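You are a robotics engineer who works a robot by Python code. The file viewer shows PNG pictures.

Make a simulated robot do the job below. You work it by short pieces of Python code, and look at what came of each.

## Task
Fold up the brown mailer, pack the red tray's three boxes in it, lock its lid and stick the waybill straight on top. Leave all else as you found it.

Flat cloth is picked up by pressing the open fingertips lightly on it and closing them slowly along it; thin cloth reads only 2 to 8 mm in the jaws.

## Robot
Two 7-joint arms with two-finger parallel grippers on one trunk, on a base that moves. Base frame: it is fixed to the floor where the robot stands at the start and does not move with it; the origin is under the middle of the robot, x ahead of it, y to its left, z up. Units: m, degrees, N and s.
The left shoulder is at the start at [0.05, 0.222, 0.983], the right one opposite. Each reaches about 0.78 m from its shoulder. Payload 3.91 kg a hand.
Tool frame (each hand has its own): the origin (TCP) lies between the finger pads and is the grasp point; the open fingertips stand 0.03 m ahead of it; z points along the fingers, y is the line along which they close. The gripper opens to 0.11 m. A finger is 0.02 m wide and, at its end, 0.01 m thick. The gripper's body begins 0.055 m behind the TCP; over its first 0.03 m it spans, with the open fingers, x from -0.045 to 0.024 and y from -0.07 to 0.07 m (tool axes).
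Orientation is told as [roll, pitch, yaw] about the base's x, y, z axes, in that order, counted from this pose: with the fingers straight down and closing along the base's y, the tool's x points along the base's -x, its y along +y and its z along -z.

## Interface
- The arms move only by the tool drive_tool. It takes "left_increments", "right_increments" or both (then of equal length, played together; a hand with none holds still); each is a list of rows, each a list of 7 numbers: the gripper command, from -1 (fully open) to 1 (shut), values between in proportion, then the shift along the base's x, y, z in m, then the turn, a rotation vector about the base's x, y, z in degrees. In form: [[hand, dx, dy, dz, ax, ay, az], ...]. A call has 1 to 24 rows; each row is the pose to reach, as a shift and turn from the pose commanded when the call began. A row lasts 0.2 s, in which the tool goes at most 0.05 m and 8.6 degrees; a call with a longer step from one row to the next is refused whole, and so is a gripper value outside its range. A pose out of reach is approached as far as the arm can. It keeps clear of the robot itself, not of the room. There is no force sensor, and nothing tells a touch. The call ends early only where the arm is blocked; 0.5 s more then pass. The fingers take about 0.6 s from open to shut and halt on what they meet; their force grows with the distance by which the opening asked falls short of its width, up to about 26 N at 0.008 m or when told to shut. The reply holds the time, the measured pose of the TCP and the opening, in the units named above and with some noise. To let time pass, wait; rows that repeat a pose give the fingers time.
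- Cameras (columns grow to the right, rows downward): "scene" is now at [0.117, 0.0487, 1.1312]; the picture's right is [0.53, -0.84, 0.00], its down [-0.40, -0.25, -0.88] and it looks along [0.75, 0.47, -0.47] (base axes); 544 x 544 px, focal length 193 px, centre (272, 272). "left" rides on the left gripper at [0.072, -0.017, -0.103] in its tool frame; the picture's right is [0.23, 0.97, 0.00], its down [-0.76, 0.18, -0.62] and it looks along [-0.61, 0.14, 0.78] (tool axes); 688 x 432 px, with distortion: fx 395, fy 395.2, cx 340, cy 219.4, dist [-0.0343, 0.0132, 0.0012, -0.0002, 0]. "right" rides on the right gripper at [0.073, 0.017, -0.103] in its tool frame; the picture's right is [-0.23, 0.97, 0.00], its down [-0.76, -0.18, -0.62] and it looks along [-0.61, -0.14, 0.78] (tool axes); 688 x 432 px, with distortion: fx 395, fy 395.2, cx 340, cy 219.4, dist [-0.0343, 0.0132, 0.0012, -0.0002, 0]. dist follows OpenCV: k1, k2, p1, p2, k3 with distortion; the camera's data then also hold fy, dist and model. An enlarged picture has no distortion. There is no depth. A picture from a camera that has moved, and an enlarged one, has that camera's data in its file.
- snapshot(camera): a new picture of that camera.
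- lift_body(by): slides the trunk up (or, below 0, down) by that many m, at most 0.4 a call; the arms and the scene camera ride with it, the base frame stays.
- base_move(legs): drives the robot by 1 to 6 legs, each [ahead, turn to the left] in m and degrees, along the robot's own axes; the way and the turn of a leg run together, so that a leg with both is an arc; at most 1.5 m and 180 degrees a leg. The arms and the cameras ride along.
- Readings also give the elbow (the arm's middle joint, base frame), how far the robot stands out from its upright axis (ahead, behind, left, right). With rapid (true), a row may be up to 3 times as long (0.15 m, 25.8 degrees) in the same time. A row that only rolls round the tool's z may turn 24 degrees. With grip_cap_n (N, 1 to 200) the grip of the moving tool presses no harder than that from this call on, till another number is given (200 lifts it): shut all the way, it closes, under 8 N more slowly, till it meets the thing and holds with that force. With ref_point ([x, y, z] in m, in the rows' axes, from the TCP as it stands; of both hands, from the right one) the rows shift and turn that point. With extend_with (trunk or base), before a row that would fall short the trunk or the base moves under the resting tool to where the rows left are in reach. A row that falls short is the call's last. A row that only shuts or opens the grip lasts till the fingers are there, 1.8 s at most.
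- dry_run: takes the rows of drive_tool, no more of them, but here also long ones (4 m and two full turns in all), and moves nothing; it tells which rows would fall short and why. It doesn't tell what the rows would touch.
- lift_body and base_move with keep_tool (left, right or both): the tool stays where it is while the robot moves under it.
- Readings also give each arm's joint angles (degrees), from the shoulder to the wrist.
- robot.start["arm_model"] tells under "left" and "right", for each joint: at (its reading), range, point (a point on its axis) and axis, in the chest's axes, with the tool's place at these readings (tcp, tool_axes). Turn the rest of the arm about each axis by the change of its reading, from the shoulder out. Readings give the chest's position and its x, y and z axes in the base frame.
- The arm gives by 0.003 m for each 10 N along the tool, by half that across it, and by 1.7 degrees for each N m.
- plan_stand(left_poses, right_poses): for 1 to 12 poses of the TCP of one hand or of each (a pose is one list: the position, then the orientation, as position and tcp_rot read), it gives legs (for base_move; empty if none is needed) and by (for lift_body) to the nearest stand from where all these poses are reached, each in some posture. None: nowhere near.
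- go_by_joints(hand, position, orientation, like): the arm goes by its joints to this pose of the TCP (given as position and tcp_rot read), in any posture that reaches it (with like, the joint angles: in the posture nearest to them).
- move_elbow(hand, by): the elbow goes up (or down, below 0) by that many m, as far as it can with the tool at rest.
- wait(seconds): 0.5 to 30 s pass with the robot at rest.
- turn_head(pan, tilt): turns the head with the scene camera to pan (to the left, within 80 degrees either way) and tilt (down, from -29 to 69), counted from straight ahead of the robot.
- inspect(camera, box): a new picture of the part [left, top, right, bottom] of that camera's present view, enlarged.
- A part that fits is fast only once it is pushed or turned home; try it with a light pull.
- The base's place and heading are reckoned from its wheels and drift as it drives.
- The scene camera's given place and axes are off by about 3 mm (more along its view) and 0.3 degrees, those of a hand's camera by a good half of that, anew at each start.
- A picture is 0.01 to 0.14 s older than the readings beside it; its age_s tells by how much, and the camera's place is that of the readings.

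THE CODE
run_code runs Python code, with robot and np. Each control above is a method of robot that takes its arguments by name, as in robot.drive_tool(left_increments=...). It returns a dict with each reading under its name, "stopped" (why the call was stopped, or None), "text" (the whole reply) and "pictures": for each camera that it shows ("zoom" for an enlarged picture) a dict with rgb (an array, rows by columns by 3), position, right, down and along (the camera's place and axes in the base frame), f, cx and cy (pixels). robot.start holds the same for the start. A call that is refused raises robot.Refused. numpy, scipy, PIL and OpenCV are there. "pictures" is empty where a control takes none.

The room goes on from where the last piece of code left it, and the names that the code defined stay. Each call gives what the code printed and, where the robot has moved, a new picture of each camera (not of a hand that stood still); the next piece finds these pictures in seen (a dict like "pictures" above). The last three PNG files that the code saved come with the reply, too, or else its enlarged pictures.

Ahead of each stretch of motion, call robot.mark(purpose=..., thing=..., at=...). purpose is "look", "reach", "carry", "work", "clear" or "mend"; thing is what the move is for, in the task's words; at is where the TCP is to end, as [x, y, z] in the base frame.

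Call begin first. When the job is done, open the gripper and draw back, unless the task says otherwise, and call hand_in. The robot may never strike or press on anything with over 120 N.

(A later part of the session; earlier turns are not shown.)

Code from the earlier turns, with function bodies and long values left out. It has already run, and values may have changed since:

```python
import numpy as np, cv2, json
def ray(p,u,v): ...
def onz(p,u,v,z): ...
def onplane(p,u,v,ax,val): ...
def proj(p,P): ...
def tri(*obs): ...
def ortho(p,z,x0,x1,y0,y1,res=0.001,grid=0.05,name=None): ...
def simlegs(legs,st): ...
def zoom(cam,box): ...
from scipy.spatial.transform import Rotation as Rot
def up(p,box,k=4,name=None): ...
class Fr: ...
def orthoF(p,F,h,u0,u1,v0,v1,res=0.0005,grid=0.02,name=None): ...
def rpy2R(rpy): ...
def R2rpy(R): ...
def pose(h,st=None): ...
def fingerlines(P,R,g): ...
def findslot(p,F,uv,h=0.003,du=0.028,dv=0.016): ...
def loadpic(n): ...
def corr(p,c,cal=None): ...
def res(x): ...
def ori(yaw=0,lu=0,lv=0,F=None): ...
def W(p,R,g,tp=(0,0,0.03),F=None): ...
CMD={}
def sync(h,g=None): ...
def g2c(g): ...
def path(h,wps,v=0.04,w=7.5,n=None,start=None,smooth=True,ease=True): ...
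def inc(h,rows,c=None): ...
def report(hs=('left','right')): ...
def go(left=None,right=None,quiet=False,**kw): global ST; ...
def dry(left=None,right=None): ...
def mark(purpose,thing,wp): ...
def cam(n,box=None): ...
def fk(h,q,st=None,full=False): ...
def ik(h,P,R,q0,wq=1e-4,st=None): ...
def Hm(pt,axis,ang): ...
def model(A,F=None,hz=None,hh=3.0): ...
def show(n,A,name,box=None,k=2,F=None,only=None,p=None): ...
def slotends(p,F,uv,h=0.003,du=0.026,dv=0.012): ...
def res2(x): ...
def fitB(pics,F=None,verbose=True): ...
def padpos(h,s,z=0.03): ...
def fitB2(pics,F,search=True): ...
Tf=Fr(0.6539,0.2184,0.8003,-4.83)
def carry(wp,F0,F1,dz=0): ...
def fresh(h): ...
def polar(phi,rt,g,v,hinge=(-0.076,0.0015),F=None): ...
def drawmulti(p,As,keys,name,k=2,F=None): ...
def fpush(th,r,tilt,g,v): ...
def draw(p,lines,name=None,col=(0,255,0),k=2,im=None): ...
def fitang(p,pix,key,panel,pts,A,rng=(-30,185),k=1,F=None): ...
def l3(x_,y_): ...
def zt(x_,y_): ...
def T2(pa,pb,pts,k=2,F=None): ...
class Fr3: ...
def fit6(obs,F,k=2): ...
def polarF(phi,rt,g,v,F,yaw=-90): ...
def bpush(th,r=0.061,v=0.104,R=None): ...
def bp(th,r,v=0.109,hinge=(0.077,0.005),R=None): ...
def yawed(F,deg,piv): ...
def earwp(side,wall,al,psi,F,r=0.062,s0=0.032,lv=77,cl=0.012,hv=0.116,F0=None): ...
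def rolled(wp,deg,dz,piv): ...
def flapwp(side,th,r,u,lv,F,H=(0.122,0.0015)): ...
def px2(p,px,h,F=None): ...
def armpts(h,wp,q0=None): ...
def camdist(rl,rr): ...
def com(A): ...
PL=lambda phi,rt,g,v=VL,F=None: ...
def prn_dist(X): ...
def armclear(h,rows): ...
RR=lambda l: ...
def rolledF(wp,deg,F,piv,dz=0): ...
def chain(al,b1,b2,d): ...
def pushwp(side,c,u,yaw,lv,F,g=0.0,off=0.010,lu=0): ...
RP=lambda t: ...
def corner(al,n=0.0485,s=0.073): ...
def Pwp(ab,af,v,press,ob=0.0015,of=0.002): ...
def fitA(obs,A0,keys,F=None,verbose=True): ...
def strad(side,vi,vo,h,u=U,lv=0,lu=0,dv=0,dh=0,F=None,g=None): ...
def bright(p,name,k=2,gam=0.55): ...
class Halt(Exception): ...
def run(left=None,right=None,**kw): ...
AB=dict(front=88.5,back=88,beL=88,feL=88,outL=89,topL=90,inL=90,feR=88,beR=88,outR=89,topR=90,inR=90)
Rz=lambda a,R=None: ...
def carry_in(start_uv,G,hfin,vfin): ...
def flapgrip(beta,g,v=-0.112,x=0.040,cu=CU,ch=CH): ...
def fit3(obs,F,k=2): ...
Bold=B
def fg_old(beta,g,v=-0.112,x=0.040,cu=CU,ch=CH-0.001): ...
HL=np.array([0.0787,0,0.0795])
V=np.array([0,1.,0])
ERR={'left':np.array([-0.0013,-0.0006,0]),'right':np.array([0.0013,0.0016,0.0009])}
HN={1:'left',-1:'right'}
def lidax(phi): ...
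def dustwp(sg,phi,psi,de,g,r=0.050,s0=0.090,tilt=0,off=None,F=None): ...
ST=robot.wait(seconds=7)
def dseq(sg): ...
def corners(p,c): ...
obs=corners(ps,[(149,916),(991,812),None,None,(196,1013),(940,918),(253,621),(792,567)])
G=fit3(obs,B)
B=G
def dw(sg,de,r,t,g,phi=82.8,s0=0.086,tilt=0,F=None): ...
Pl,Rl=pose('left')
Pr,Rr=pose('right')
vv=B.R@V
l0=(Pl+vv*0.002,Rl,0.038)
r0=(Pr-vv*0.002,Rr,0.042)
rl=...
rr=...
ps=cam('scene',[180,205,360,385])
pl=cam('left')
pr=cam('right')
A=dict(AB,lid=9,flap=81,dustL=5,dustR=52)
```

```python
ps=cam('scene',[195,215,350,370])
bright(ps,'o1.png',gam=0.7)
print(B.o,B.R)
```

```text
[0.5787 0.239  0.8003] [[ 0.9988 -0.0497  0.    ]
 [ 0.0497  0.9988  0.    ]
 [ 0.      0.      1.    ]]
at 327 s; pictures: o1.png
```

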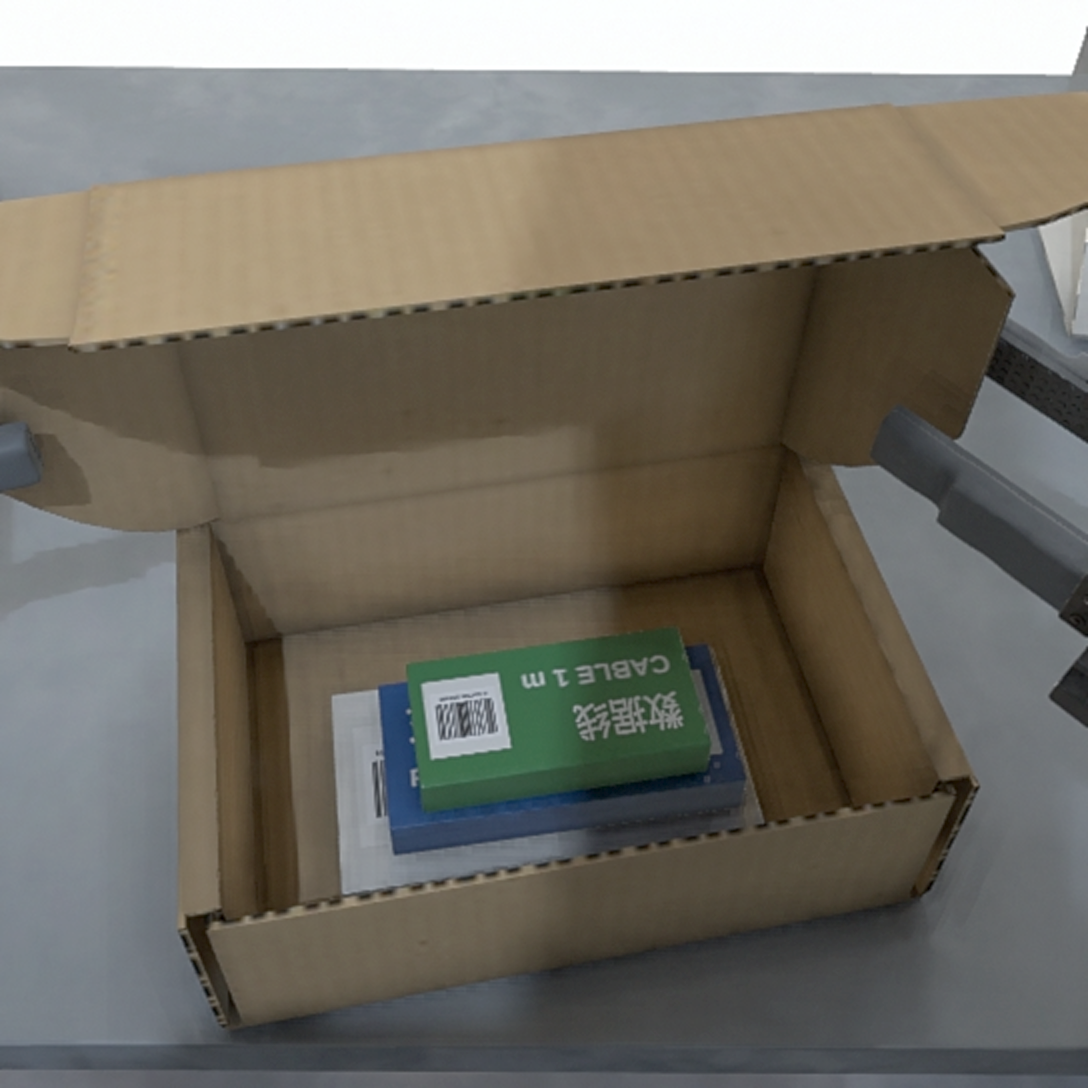

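```python
obs=corners(ps,[(178,930),(979,786),(178,529),None,(222,1024),(924,893),(247,641),(765,565)])
G=fit3(obs,B)
A=dict(AB,lid=5,flap=80,dustL=20,dustR=50)
A=fitA([(ps,'flap',(387,117,0),(69,345)),(ps,'flap',(387,-117,0),(1003,235)),(ps,'flap',(310,117,0),(86,187)),(ps,'flap',(310,-117,0),(892,103)),(ps,'dustR',(285,-175,3),(1012,297)),(pr,'dustL',(285,175,3),(88,88)),(pl,'dustL',(285,175,0),(876,122)),(pr,'dustR',(285,-175,0),(630,55))],A,['lid','flap','dustL','dustR'],F=G)
show('scene',A,'o1.png',p=ps,F=G);show('left',A,'o2.png',p=pl,F=G);show('right',A,'o3.png',p=pr,F=G)
print('corners on table',[ (Tf.l(G.w([a,b,0]))*1000).round(0) for a,b in((-0.0775,0.1235),(-0.0775,-0.1235))], (Tf.l(Bold.o)*1000).round(0))
```

```text
[-0.8 -0.5  1.6 -0.4 -1.1 -3.4 -0.7  1.9  2.4  0.9 -1.1 -0.2 -0.4 -1.1]
origin [ 3.1 -5.8  0. ] yaw 3.41
{'lid': 6.6, 'flap': 79.3, 'dustL': 18.6, 'dustR': 61.8} [ 1.9 -0.3  0.2 -0.2  3.3 -1.3 -0.7 -0.5 -0.5  0.4 -0.6  2.4 -1.3 -2.3  1.1  3. ]
corners on table [array([-173.,  115.,    0.]), array([-125., -127.,    0.])] [-66.  22.   0.]
at 327 s; pictures: o1.png, o2.png, o3.png
```

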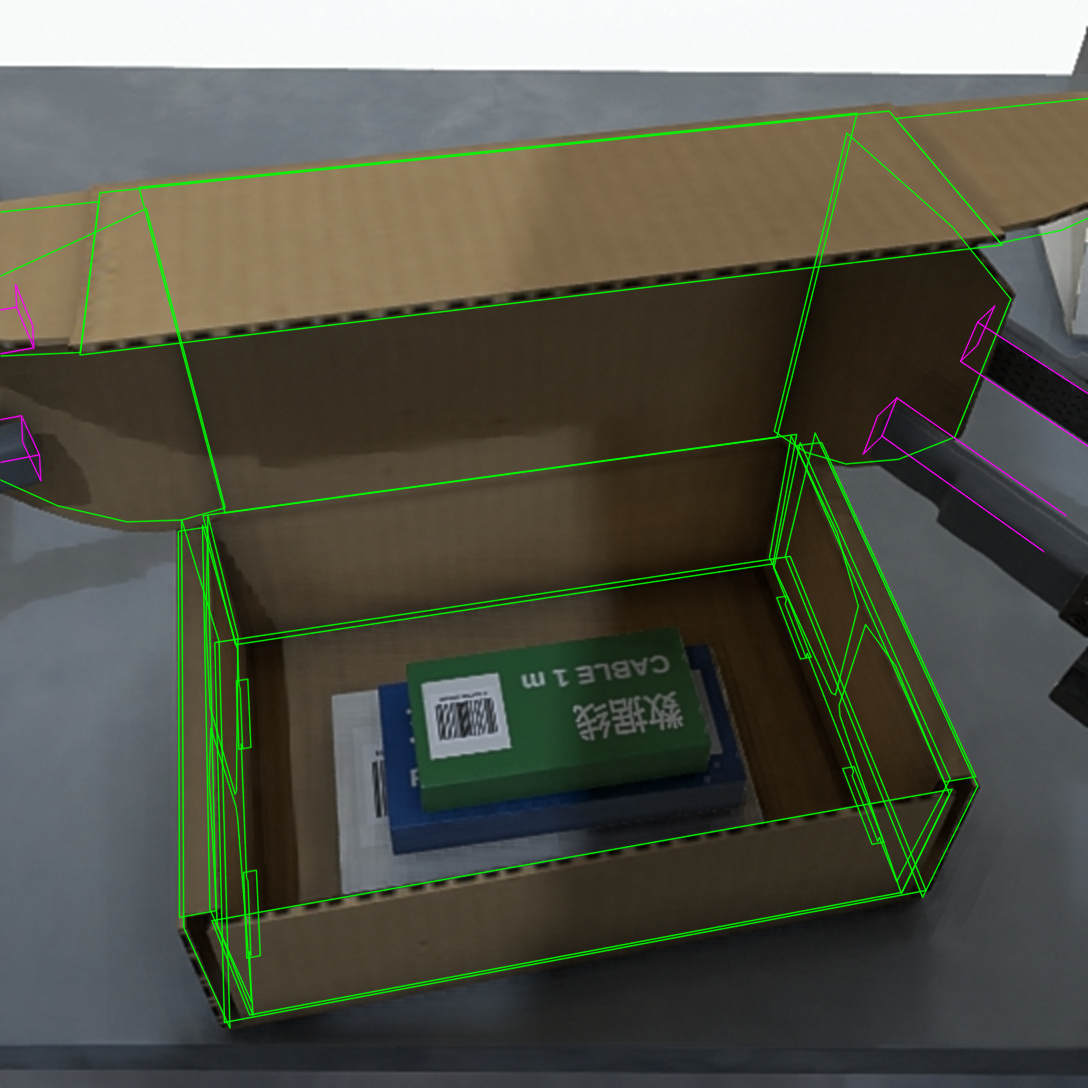

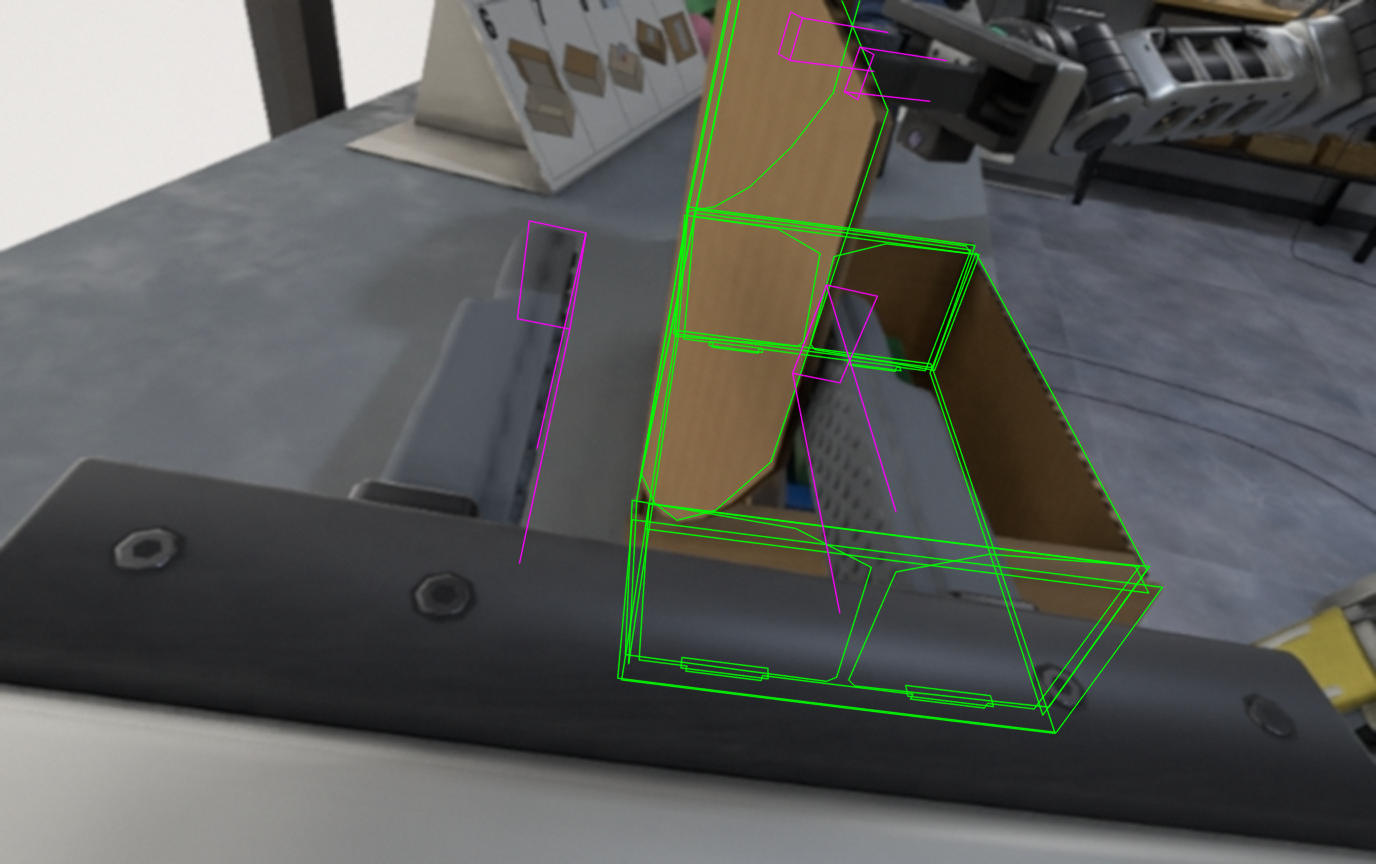

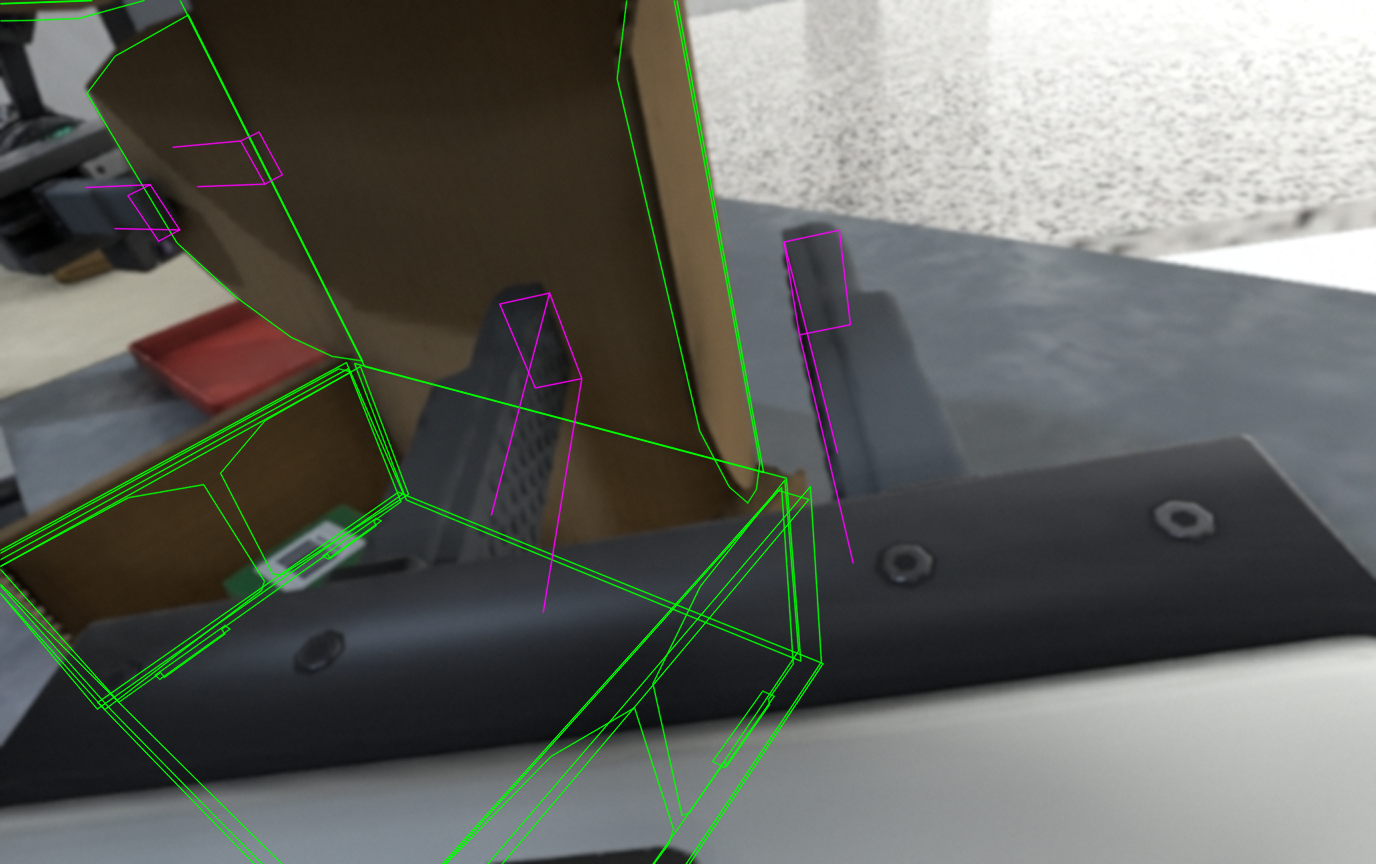

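```python
B=G;PHI=85.4
Bt=Fr3(Tf.w([-0.060,0.018,0]),Tf.R)
def earpose(sg,phi,gam,chi,g,rho=0.052,x=0.027,al=0,F=None,H=None,L=0.156,dv=0,camout=True):
    """hand pinching lock ear: lid elevation phi, flap pointing gam below horizontal, ear folded by chi"""
    F=F or B;H=HL if H is None else H;s,n=lidax(phi);C=H+L*s
    a=np.radians(gam);f=np.array([-np.cos(a),0,-np.sin(a)]);d=np.array([np.sin(a),0,-np.cos(a)])
    c=np.radians(chi);e=sg*V*np.cos(c)+d*np.sin(c)
    b=np.radians(al);z=-f*np.cos(b)+e*np.sin(b);xx=(e*np.cos(b)+f*np.sin(b))*(1 if camout else -1)
    R=F.R@np.stack([xx,np.cross(z,xx),z],1)
    return W(C+sg*(0.117+dv)*V+rho*e+x*f-ERR[HN[sg]],R,g,F=F)
def vst(d,dz=0):
    st=dict(ST);C=np.array(ST['chest axes']).T;st['chest position']=(np.array(ST['chest position'])-C[:,0]*d+[0,0,dz]).tolist();return st
def scan(h,wps,st,q=None,pr_=True,F=None):
    F=F or B;q=np.array(ST[h+'_joint angles']) if q is None else q;out=[]
    for nm,wp in wps:
        q,e,a=ik(h,wp[0],wp[1],q,st=st);P,R,pts=fk(h,q,st,full=True)
        if pr_ and nm: print('  ',nm,q.round(0),round(e*1000),round(a),[(F.l(pts[i])*1000).round(0).astype(int).tolist() for i in(3,5)])
    return q
for d in(0,0.2,0.28):
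    st=vst(d);print('back',d,'chest',(Bt.l(np.array(st['chest position']))*1000).round(0))
    for sg in(1,-1):
        h=HN[sg];print(' ',h)
        w=[('d%d'%a if a in(20,60,90,125) else '',dw(sg,a,0.04,0.0015,0,phi=PHI,F=Bt)) for a in((20,40,60,75,90,105,125,105,90) if sg>0 else(60,75,90,105,125,105,90))]
        if d>0:
            w+=[('',earpose(sg,PHI,0,c,0,x=0.1,F=Bt,camout=False)) for c in(90,)]
            wpA=earpose(sg,PHI,-5,0,0,x=0.1,F=Bt);w+=[('',r_) for r_ in path(h,[wpA],start=w[-1][1],w=8)[::3]]
            w+=[('ear0',earpose(sg,PHI,-5,0,0,F=Bt))]+[('ear%d'%c if c==90 else '',earpose(sg,PHI,-5,c,0,F=Bt)) for c in(30,60,90)]+[('c%d'%p,earpose(sg,p,g_,90,0,F=Bt)) for p,g_ in((60,0),(45,8),(27,-8),(15,10))]
        scan(h,w,st,F=Bt)
```

```text
back 0 chest [-404.   -3.  342.]
  left
   d20 [  38.   65.  -59.  100.   -4.   41. -118.] 0 0 [[-261, 482, 236], [-16, 351, 158]]
   d60 [ -12.   39.  -19.  130.  -13.  -10. -138.] 0 0 [[-385, 401, 108], [-151, 237, 147]]
   d90 [ -25.  -11.  -21.  130.  -53.  -17. -148.] 0 0 [[-461, 157, 71], [-186, 107, 144]]
   d125 [  -9.  -22.  -37.  104. -109.  -64. -107.] 0 0 [[-380, 97, 72], [-139, -43, 148]]
   d90 [ -14.   10.  -33.  130.  -66.  -38. -121.] 0 0 [[-411, 262, 53], [-186, 107, 144]]
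  right
   d60 [ -14.   35.  -16.  131.    2.  -10. -156.] 0 0 [[-394, -391, 98], [-154, -238, 146]]
   d90 [ -29.  -19.  -18.  130.  -35.  -10. -171.] 0 0 [[-472, -124, 88], [-189, -108, 143]]
   d125 [  -9.  -22.  -38.  104. -109.  -65. -106.] 0 0 [[-381, -102, 72], [-142, 42, 147]]
   d90 [ -15.   10.  -34.  130.  -68.  -38. -121.] 0 0 [[-413, -266, 53], [-189, -108, 143]]
back 0.2 chest [-604.   -4.  343.]
  left
   d20 [  68.   21.  -68.   18.  -13.   76. -111.] 0 0 [[-289, 309, 242], [-16, 351, 158]]
   d60 [  33.   34.  -41.   88.  -16.   -2. -121.] 0 0 [[-405, 375, 137], [-151, 237, 147]]
   d90 [  21.    6.  -28.   93.  -53.  -32. -118.] 0 0 [[-431, 240, 72], [-186, 107, 144]]
   d125 [ 36. -17. -32.  60. -84. -70. -95.] 0 0 [[-374, 124, 125], [-139, -43, 148]]
   d90 [  25.   12.  -36.   93.  -52.  -38. -110.] 0 0 [[-416, 271, 84], [-186, 107, 144]]
   ear0 [ 26.  -3.  -8. 105. -10. -46. -81.] 0 0 [[-407, 204, 84], [-179, 169, 257]]
   ear90 [ 19. -22.  -0. 100. -16. -33.  -6.] 0 0 [[-447, 107, 88], [-183, 118, 205]]
   c60 [  4. -21.  -5. 109. -15. -23.  -6.] 0 0 [[-517, 112, 66], [-245, 117, 163]]
   c45 [ -4. -19.  -5. 105. -14.  -5.  -5.] 0 0 [[-553, 122, 60], [-268, 117, 104]]
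   c27 [-12. -21.  -8. 118. -15. -25.  -7.] 0 0 [[-592, 109, 67], [-311, 117, 133]]
   c15 [-12. -17.  -4.  98. -12.  13.  -5.] 0 0 [[-591, 130, 60], [-305, 117, 26]]
  right
   d60 [  31.   33.  -38.   89.   13.   -3. -152.] 0 0 [[-407, -376, 130], [-154, -238, 146]]
   d90 [  14.  -17.   -5.   93.  -35.  -14. -162.] 0 0 [[-467, -135, 71], [-189, -108, 143]]
   d125 [ 33. -22. -23.  60. -95. -65. -95.] 0 0 [[-389, -106, 124], [-142, 42, 147]]
   d90 [  21.    6.  -29.   93.  -54.  -34. -117.] 0 0 [[-430, -249, 71], [-189, -108, 143]]
   ear0 [ 24.  -9.  -3. 106. -10. -45. -90.] 0 0 [[-413, -176, 84], [-181, -171, 256]]
   ear90 [ 18. -22.  -1. 100. -18. -33.  -5.] 0 0 [[-449, -114, 86], [-186, -119, 204]]
   c60 [  3. -21.  -6. 110. -18. -23.  -4.] 0 0 [[-520, -118, 66], [-248, -119, 162]]
   c45 [ -5. -20.  -5. 106. -17.  -4.  -3.] 0 0 [[-556, -124, 62], [-270, -119, 103]]
   c27 [-13. -21.  -9. 118. -18. -24.  -6.] 0 0 [[-595, -114, 69], [-313, -119, 132]]
   c15 [-12. -19.  -3.  98. -14.  14.  -5.] 0 0 [[-593, -131, 63], [-308, -119, 25]]
back 0.28 chest [-684.   -4.  343.]
  left
   d20 [  72.   13.  -67.    8.  -16.   60. -110.] 18 17 [[-353, 271, 260], [-80, 322, 179]]
   d60 [  47.   25.  -45.   62.  -14.    9. -122.] 0 0 [[-424, 331, 164], [-151, 237, 147]]
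   d90 [  33.   -3.  -19.   70.  -62.  -20. -113.] 0 0 [[-457, 197, 104], [-186, 107, 144]]
   d125 [ 66. -22. -65.   9. -48. -67. -68.] 1 1 [[-384, 91, 243], [-143, -38, 150]]
   d90 [ 55.  20. -71.  70. -44. -47. -78.] 0 0 [[-396, 301, 185], [-186, 107, 144]]
   ear0 [ 48.  20. -38.  83. -12. -42. -39.] 0 0 [[-413, 311, 166], [-179, 169, 256]]
   ear90 [ 34. -15.  -1.  77. -22. -27.   9.] 0 0 [[-457, 142, 116], [-183, 117, 205]]
   c60 [ 19. -15.  -4.  91. -23. -21.   9.] 0 0 [[-521, 138, 79], [-245, 117, 163]]
   c45 [ 12. -18.   0.  88. -25.  -2.   7.] 0 0 [[-554, 125, 71], [-268, 117, 104]]
   c27 [  5. -17.  -6. 102. -20. -26.   3.] 0 0 [[-590, 131, 61], [-311, 117, 133]]
   c15 [  5. -19.   2.  82. -19.  14.  -0.] 0 0 [[-591, 124, 63], [-305, 117, 26]]
  right
   d60 [  48.   27.  -50.   64.   11.    8. -143.] 0 0 [[-421, -346, 170], [-154, -238, 146]]
   d90 [  30.  -19.    4.   71.  -46.   -7. -153.] 0 0 [[-474, -130, 109], [-189, -108, 144]]
   d125 [ 66. -22. -66.  10. -47. -69. -69.] 1 1 [[-384, -97, 241], [-145, 38, 149]]
   d90 [ 56.  20. -72.  71. -43. -49. -77.] 0 0 [[-392, -308, 186], [-189, -108, 143]]
   ear0 [ 48.  21. -39.  84. -13. -44. -38.] 0 0 [[-411, -320, 166], [-181, -171, 256]]
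   ear90 [ 33. -14.  -3.  78. -24. -28.  12.] 0 0 [[-458, -151, 113], [-186, -119, 204]]
   c60 [ 19. -15.  -5.  91. -27. -21.  12.] 0 0 [[-522, -146, 77], [-248, -119, 162]]
   c45 [ 12. -19.   0.  89. -30.  -2.  10.] 0 0 [[-557, -127, 72], [-270, -119, 103]]
   c27 [  4. -17.  -6. 103. -23. -26.   6.] 0 0 [[-592, -137, 61], [-313, -119, 132]]
   c15 [  4. -20.   3.  82. -21.  14.   1.] 0 0 [[-593, -125, 65], [-308, -119, 25]]
at 327 s; pictures: none, as the robot has not moved
```

```python
def dp(sg,de,g,F=None,r=0.040): return dw(sg,de,r,max(g,0.003)/2,g,phi=PHI,F=F)
def Fmix(F1,F2,t):
    rv=Rot.from_matrix(F2.R@F1.R.T).as_rotvec();return Fr3(F1.o*(1-t)+F2.o*t,Rot.from_rotvec(rv*t).as_matrix()@F1.R)
rl=path('left',[dp(1,19,0.020)],v=0.008,w=5,n=3)+[dp(1,19,0.0)]*3
rr=path('right',[dp(-1,60,0.020)],v=0.008,w=5,n=3)+[dp(-1,60,0.0)]*3
mark('reach','dust flaps of the mailer',rr[-1])
run(left=rl,right=rr)
assert 0.0005<ST['right_finger_gap']<0.005 and 0.0005<ST['left_finger_gap']<0.005
ts=[0.08,0.22,0.38,0.54,0.70,0.85,0.95,1.0]
rl=[dp(1,19+43*t,0,F=Fmix(B,Bt,t)) for t in ts];rr=[dp(-1,60+5*t,0,F=Fmix(B,Bt,t)) for t in ts]
r_=dry(left=rl,right=rr);assert 'every row is in reach' in r_['text']
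mark('mend','mailer held by its dust flaps',rr[-1])
B=Bt
run(left=rl,right=rr)
ps=cam('scene',[180,205,360,385]);pl=cam('left');pr=cam('right')
A=dict(AB,lid=6.6,flap=80,dustL=62,dustR=65)
show('scene',A,'o1.png',p=ps);show('left',A,'o2.png',p=pl,only=['lid','dustL','dustR','flap','back']);show('right',A,'o3.png',p=pr,only=['lid','dustL','dustR','flap','back'])
```

```text
left tip(box mm) [ 60.1 143.8 165.7] err(box mm) [ 0.  -0.5  1.6] rot err [-0.   0.5 -0.2] gap 0.0023 q [19.5, 72.7, -48.9, 116.8, 12.6, 26.1, -137.4]
right tip(box mm) [  37.4 -126.6  160.8] err(box mm) [ 1.6  0.9 -1.1] rot err [ 0.6 -0.3  0.4] gap 0.0025 q [-3.1, 50.2, -24.4, 123.5, 12.3, 2.1, -151.6]
every row is in reach
left tip(box mm) [ 36.5 126.4 162.9] err(box mm) [-1.3  1.1  1.1] rot err [ 0.1  1.2 -0.3] gap 0.0024 q [-13.3, 34.7, -16.8, 131.7, -1.0, -12.9, -153.1]
right tip(box mm) [  36.5 -123.   163.4] err(box mm) [2.2 1.5 1.9] rot err [ 0.3 -0.2 -0.1] gap 0.0024 q [-15.0, 29.2, -17.8, 132.0, -13.4, -14.0, -147.2]
at 331 s; pictures: scene, right, left, o1.png, o2.png, o3.png
```

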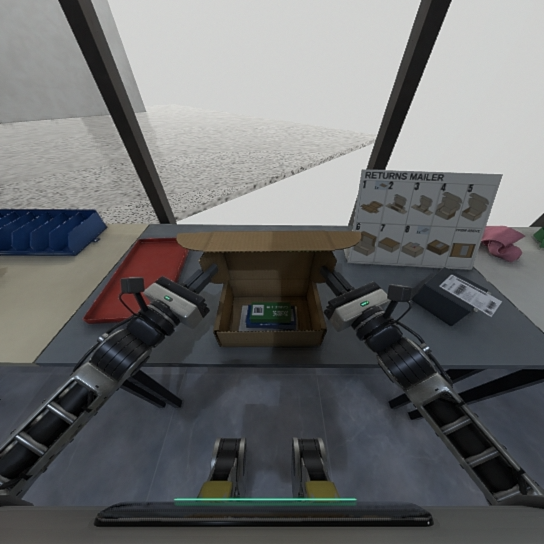

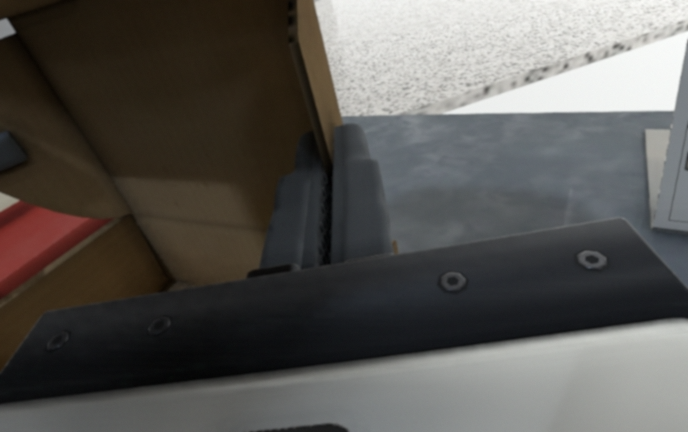

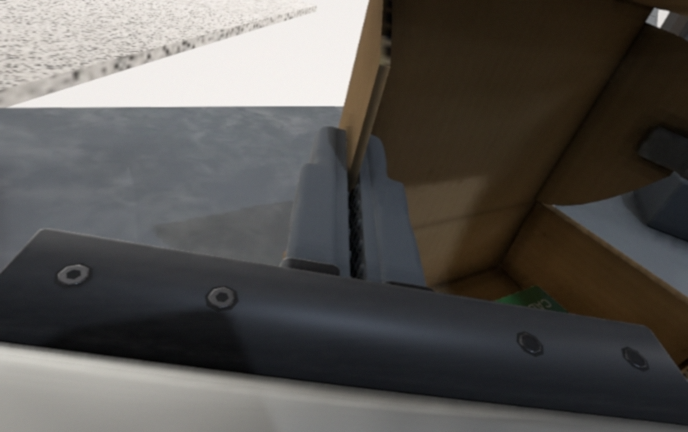

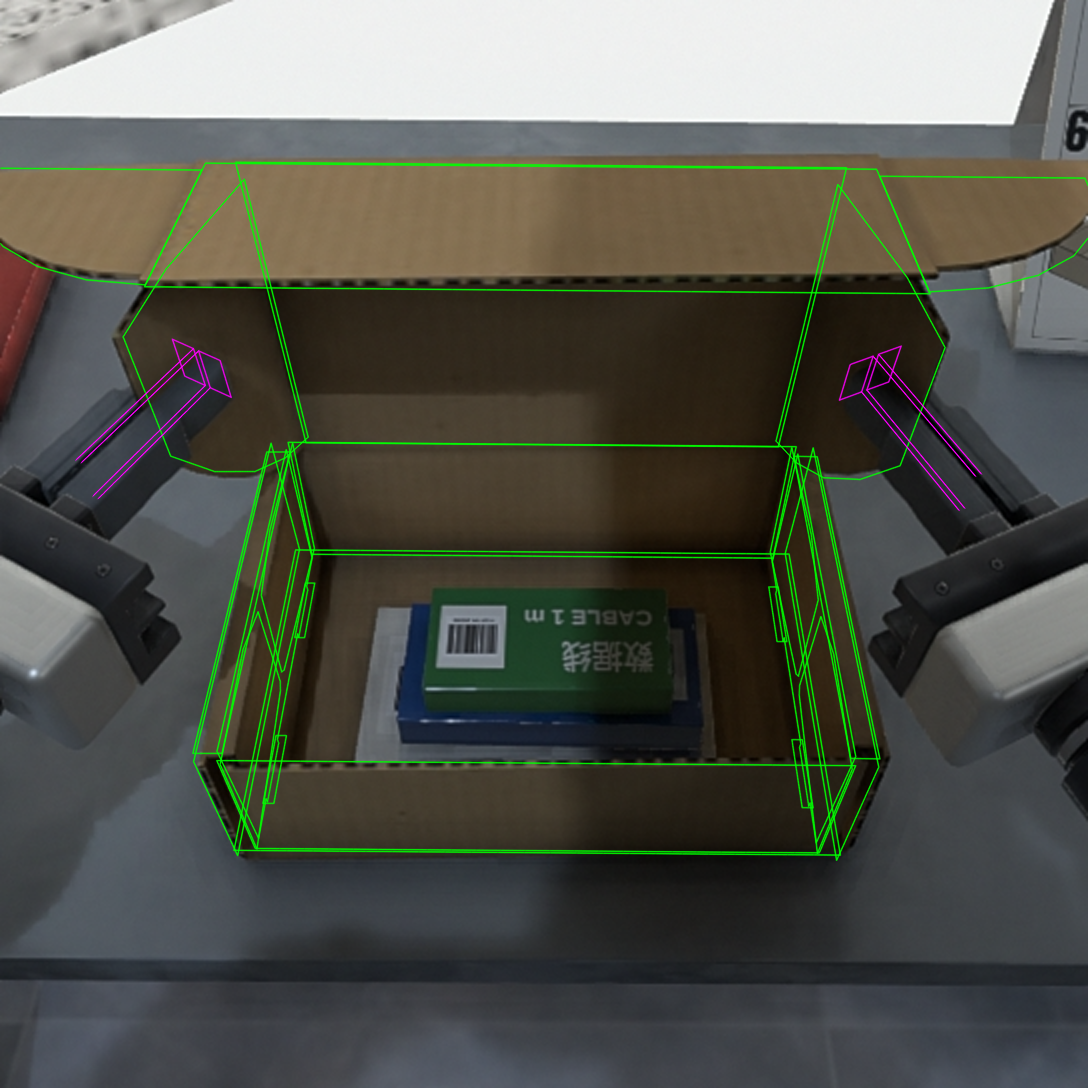

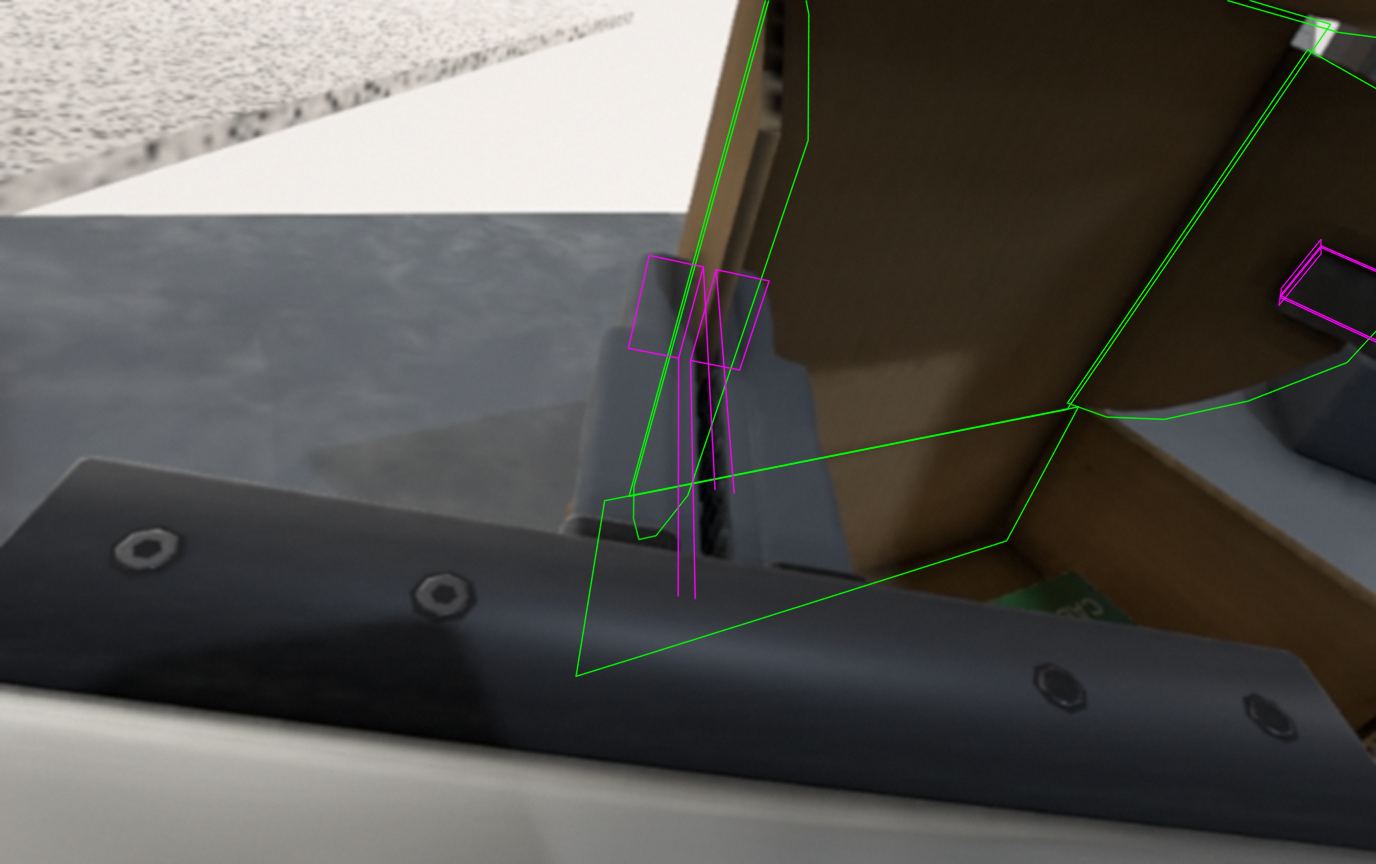

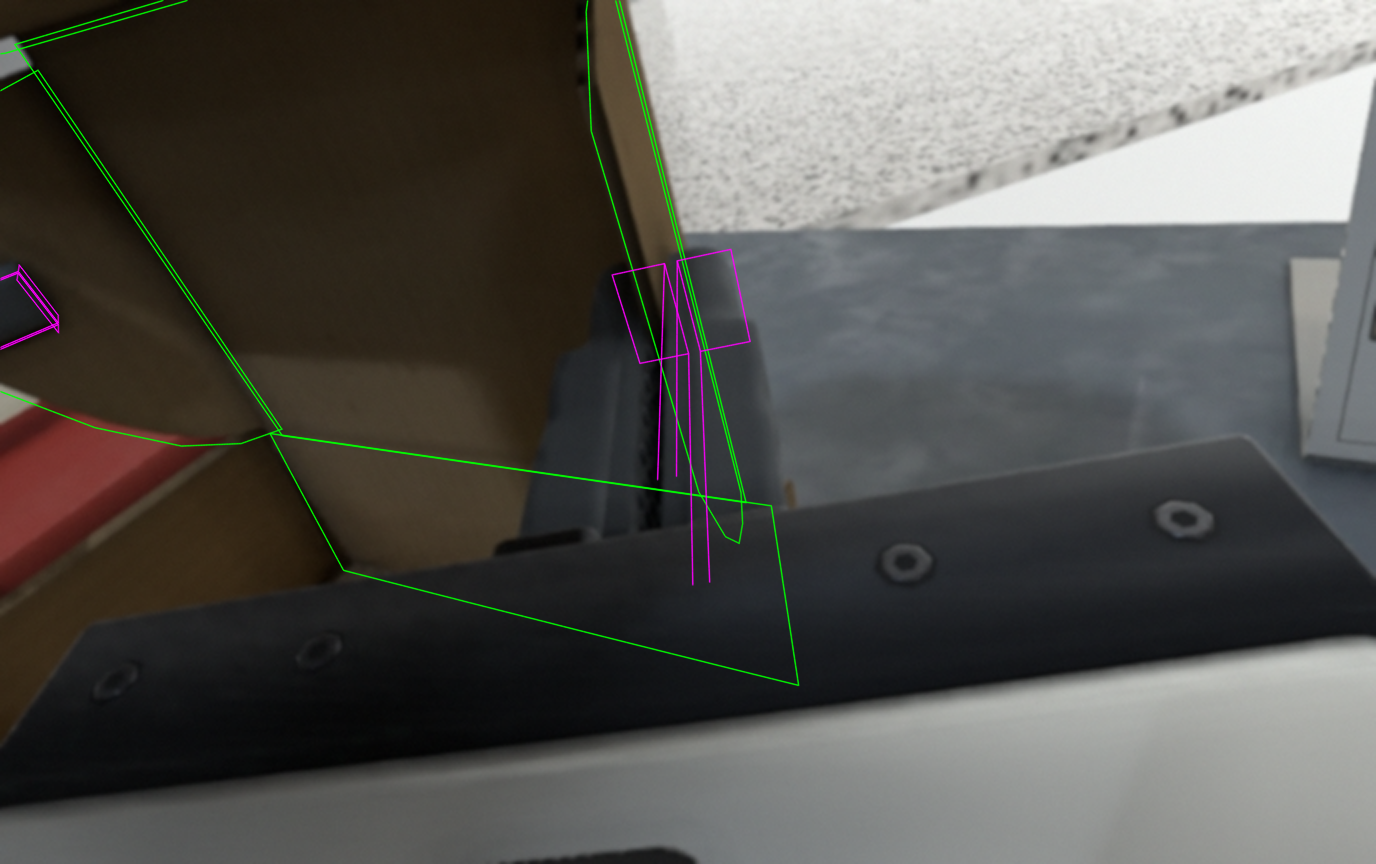

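```python
psheet=cam('scene',[350,145,510,305]);bright(psheet,'o1.png',gam=0.9)
psheet2=cam('scene',[430,205,510,285]);bright(psheet2,'o2.png',gam=0.9)
pprn=cam('scene',[405,240,515,350]);bright(pprn,'o3.png',gam=0.9)
ST_before=dict(ST)
```

```text
at 331 s; pictures: o1.png, o2.png, o3.png
```

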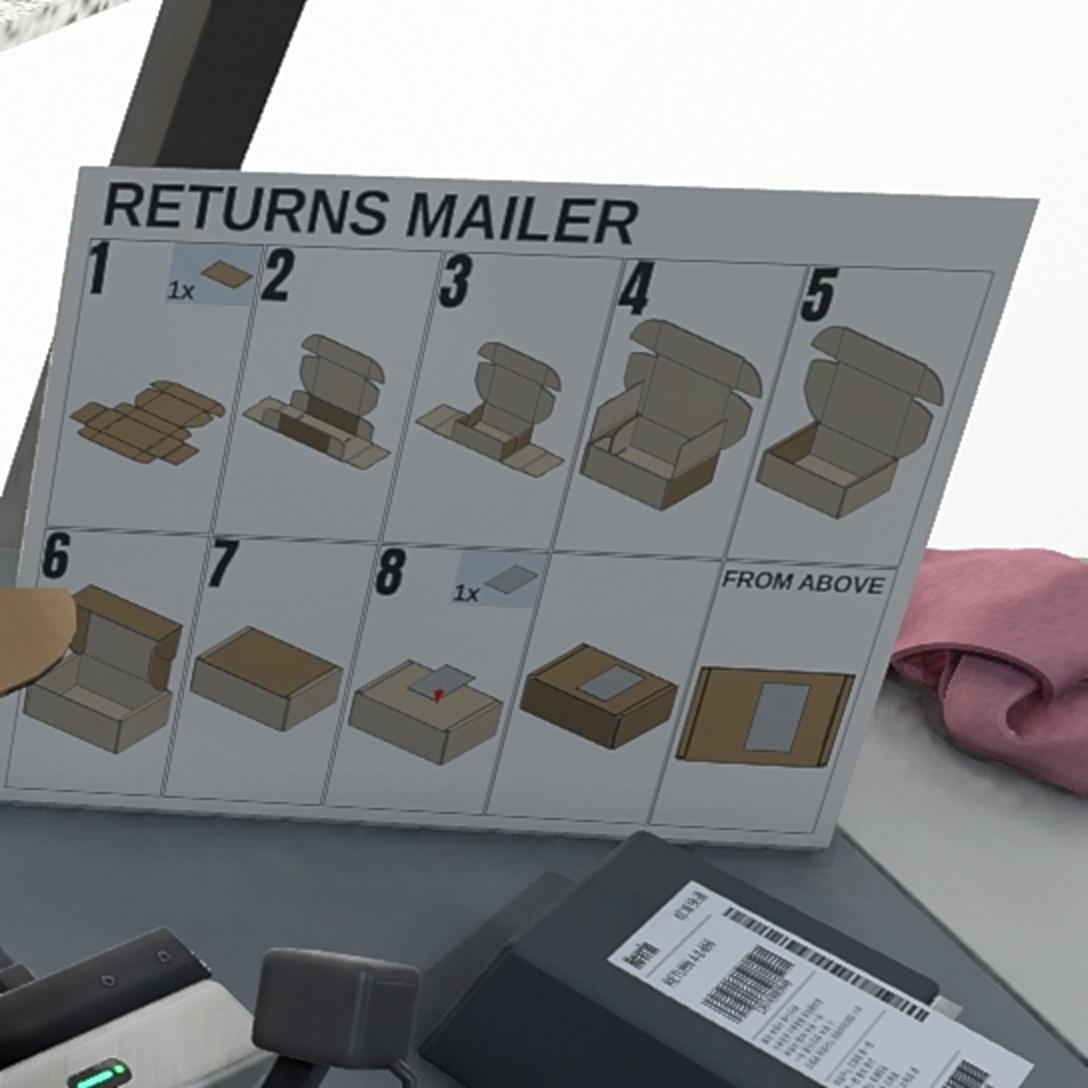

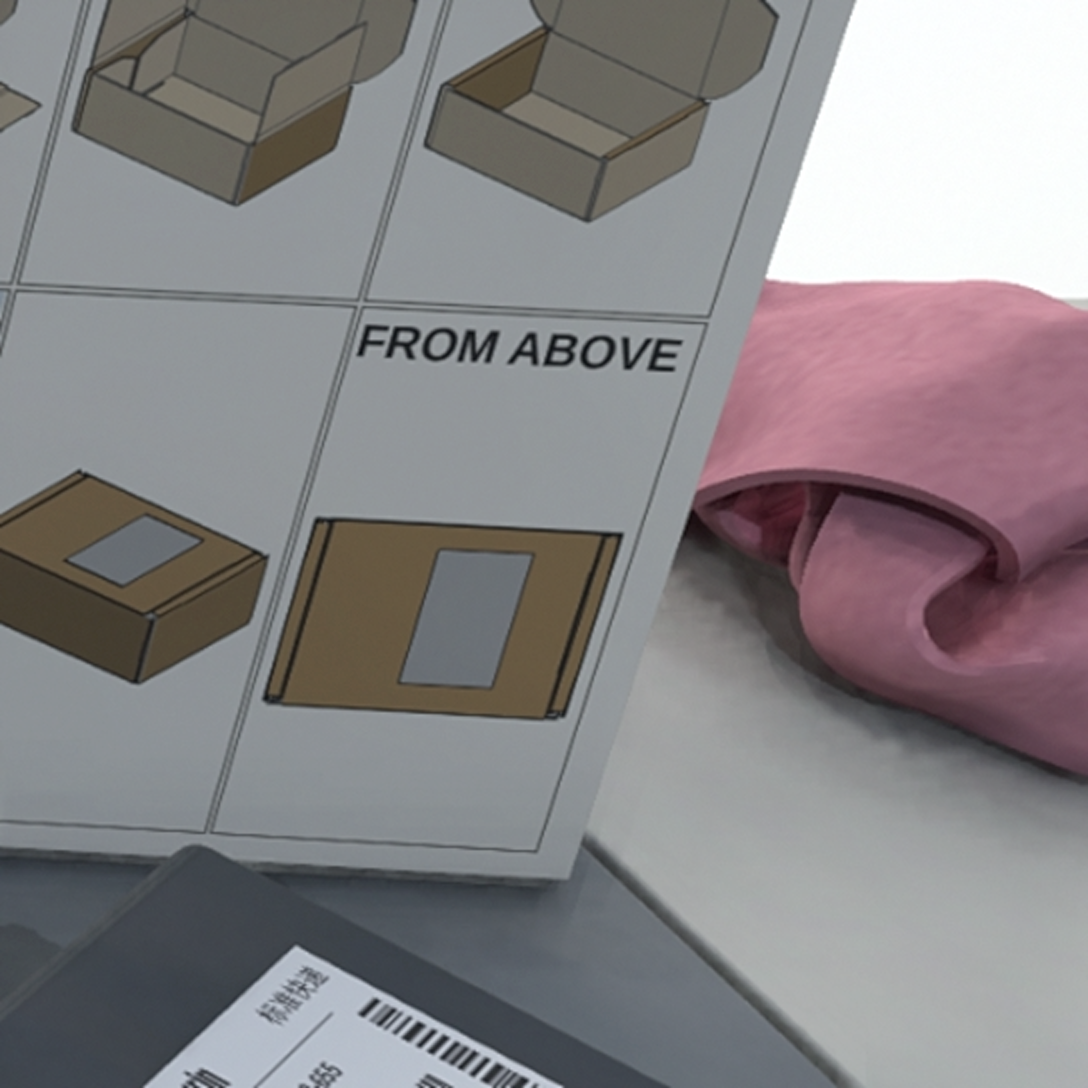

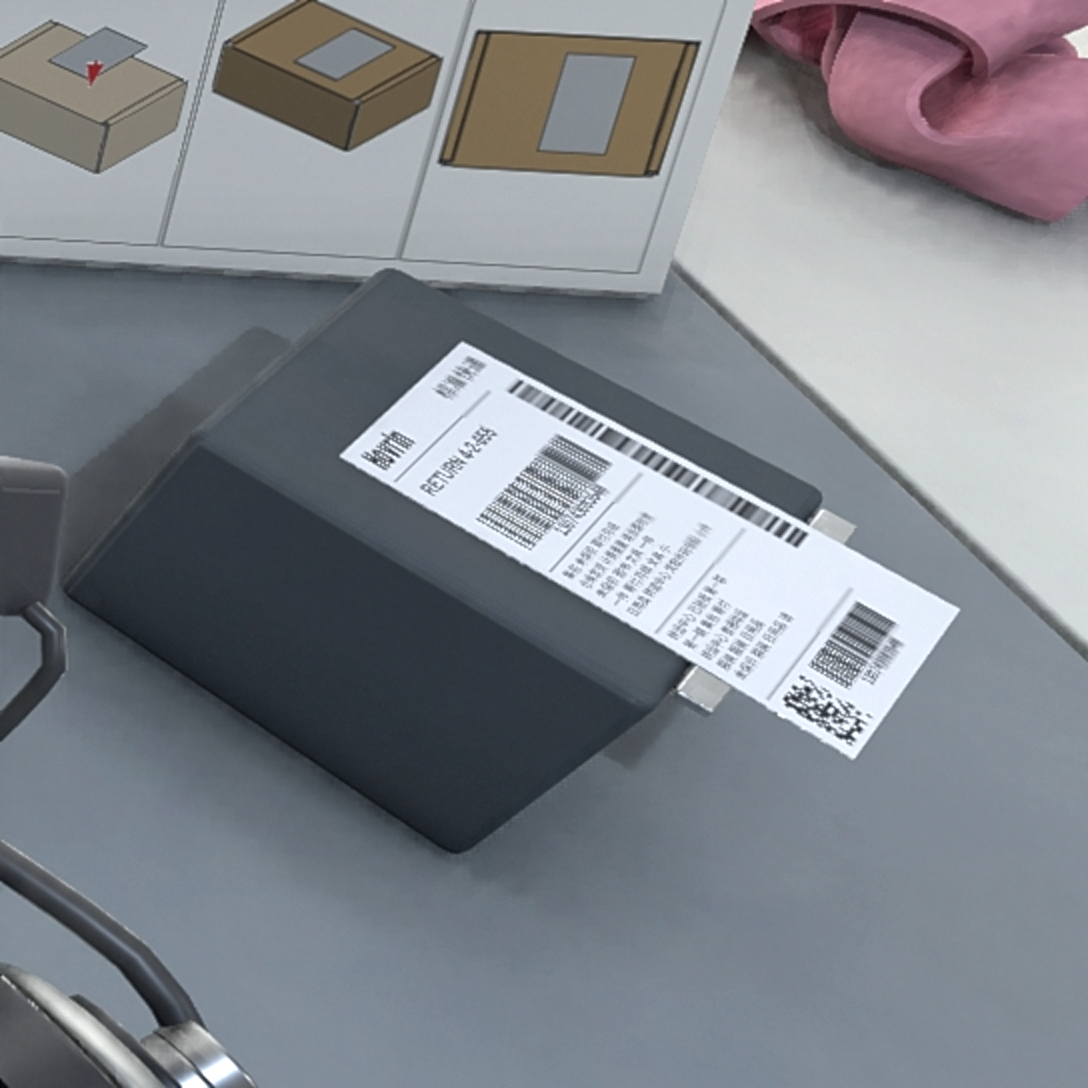

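```python
mark('work','dust flaps of the mailer',CMD['right'])
ST=robot.base_move(legs=[[-0.21,0]],keep_tool='both')
print(ST['text']);report()
ps=cam('scene',[205,195,340,330]);pl=cam('left');pr=cam('right')
A=dict(AB,lid=6.6,flap=80,dustL=62,dustR=65)
show('scene',A,'o1.png',p=ps)
```

```text
time: 336.0
left_position: [0.6172, 0.3794, 0.9623]
left_tcp_rot: [-153.1, 86.3, -6.3]
left_finger_gap: 0.0024
left_joint angles: [33.3, 31.5, -39.2, 86.7, 6.3, -3.4, -144.6]
left_elbow: [0.2151, 0.6397, 0.933]
right_position: [0.5921, 0.1053, 0.9589]
right_tcp_rot: [159.3, 85.2, -0.7]
right_finger_gap: 0.0025
right_joint angles: [28.5, 26.1, -33.2, 88.6, -5.6, -6.8, -140.3]
right_elbow: [0.15, -0.0699, 0.913]
trunk travel left (down, up): [-0.385, 0.097]
robot x, y, heading: [-0.0182, 0.2898, -4.7]
stands out: [0.659, 0.293, 0.441, 0.416]
chest position: [-0.0174, 0.2885, 1.1429]
chest axes: [[0.9968, -0.0793, 0.0], [0.0793, 0.9968, 0.0001], [0.0, -0.0001, 1.0]]
head pan, tilt: [0.0, 45.1]
left tip(box mm) [ 36.2 125.1 163.7] err(box mm) [-1.6 -0.1  1.7] rot err [-0.1  0.9 -0.4] gap 0.0024 q [33.3, 31.5, -39.2, 86.7, 6.3, -3.4, -144.6]
right tip(box mm) [  35.1 -123.3  160.9] err(box mm) [ 0.7  1.3 -0.6] rot err [ 0.4 -0.2 -0.2] gap 0.0025 q [28.5, 26.1, -33.2, 88.6, -5.6, -6.8, -140.3]
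at 336 s; pictures: scene, o1.png
```

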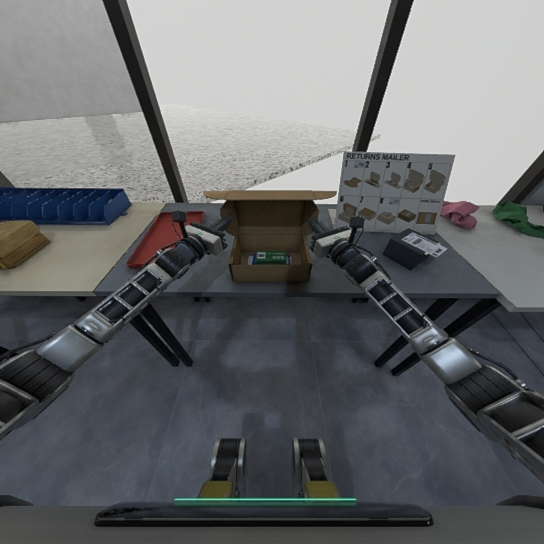

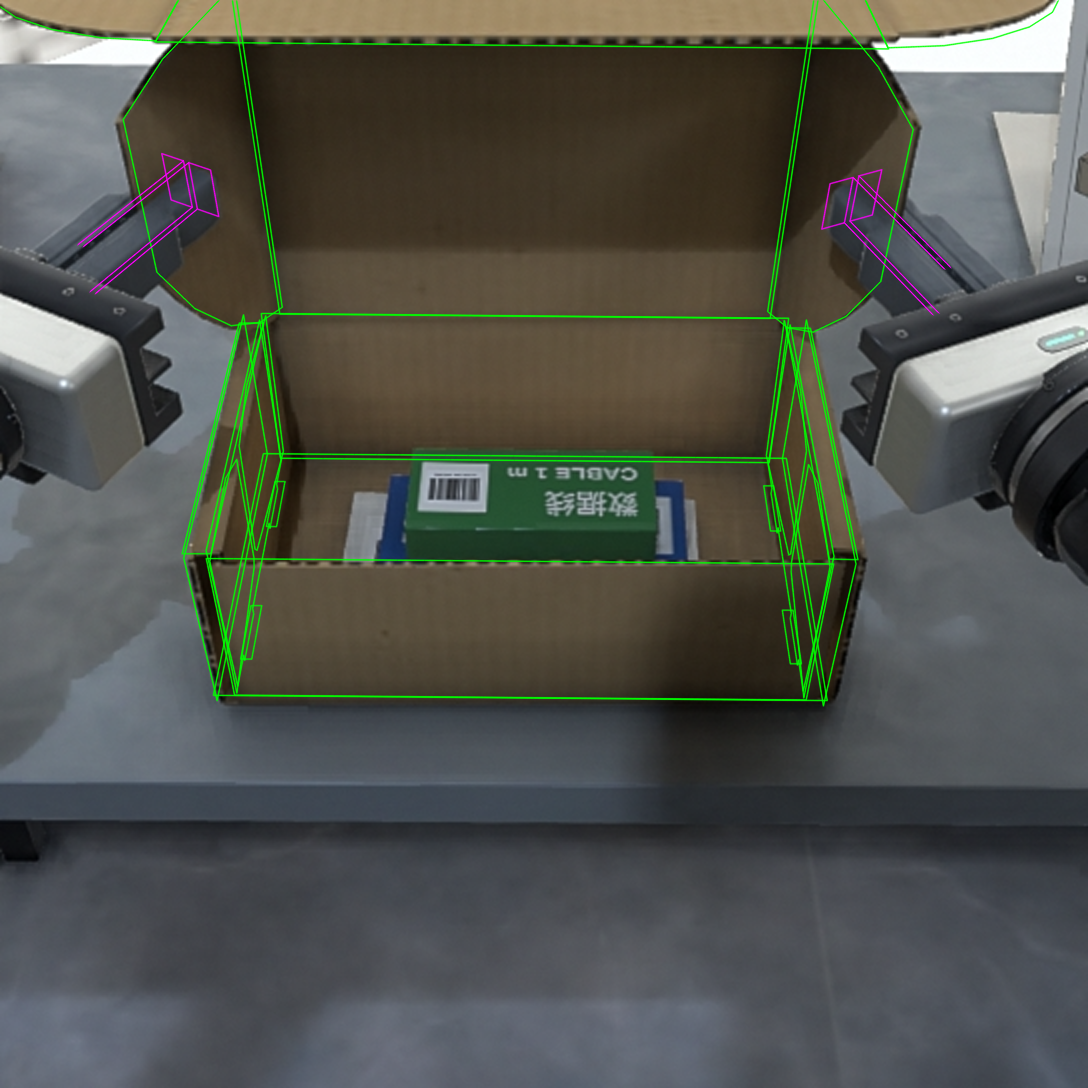

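```python
rr=[dp(-1,a,0) for a in(70,77,85,93,101,109,116,121,124)]
r_=dry(right=rr);assert 'every row is in reach' in r_['text']
mark('work','right dust flap of the mailer',rr[-1])
run(right=rr)
ST=robot.wait(seconds=3)
ps=cam('scene',[200,175,340,315]);pl=cam('left');pr=cam('right')
A=dict(AB,lid=6.6,flap=80,dustL=62,dustR=124)
show('scene',A,'o1.png',p=ps);show('left',A,'o2.png',p=pl,only=['lid','dustL','dustR','flap','back']);show('right',A,'o3.png',p=pr,only=['lid','dustL','dustR','flap','back'])
```

```text
every row is in reach
left tip(box mm) [ 36.3 124.7 163.8] err(box mm) [-1.5 -0.4  1.8] rot err [-0.1  0.9 -0.7] gap 0.0024 q [33.7, 31.9, -39.8, 86.7, 6.7, -3.3, -144.3]
right tip(box mm) [ 38.  -83.3 160.7] err(box mm) [ 0.6  1.9 -1.3] rot err [-0.5 -0.4  0. ] gap 0.0025 q [43.9, -10.0, -47.8, 56.0, -68.3, -78.8, -90.6]
at 342 s; pictures: scene, right, o1.png, o2.png, o3.png
```

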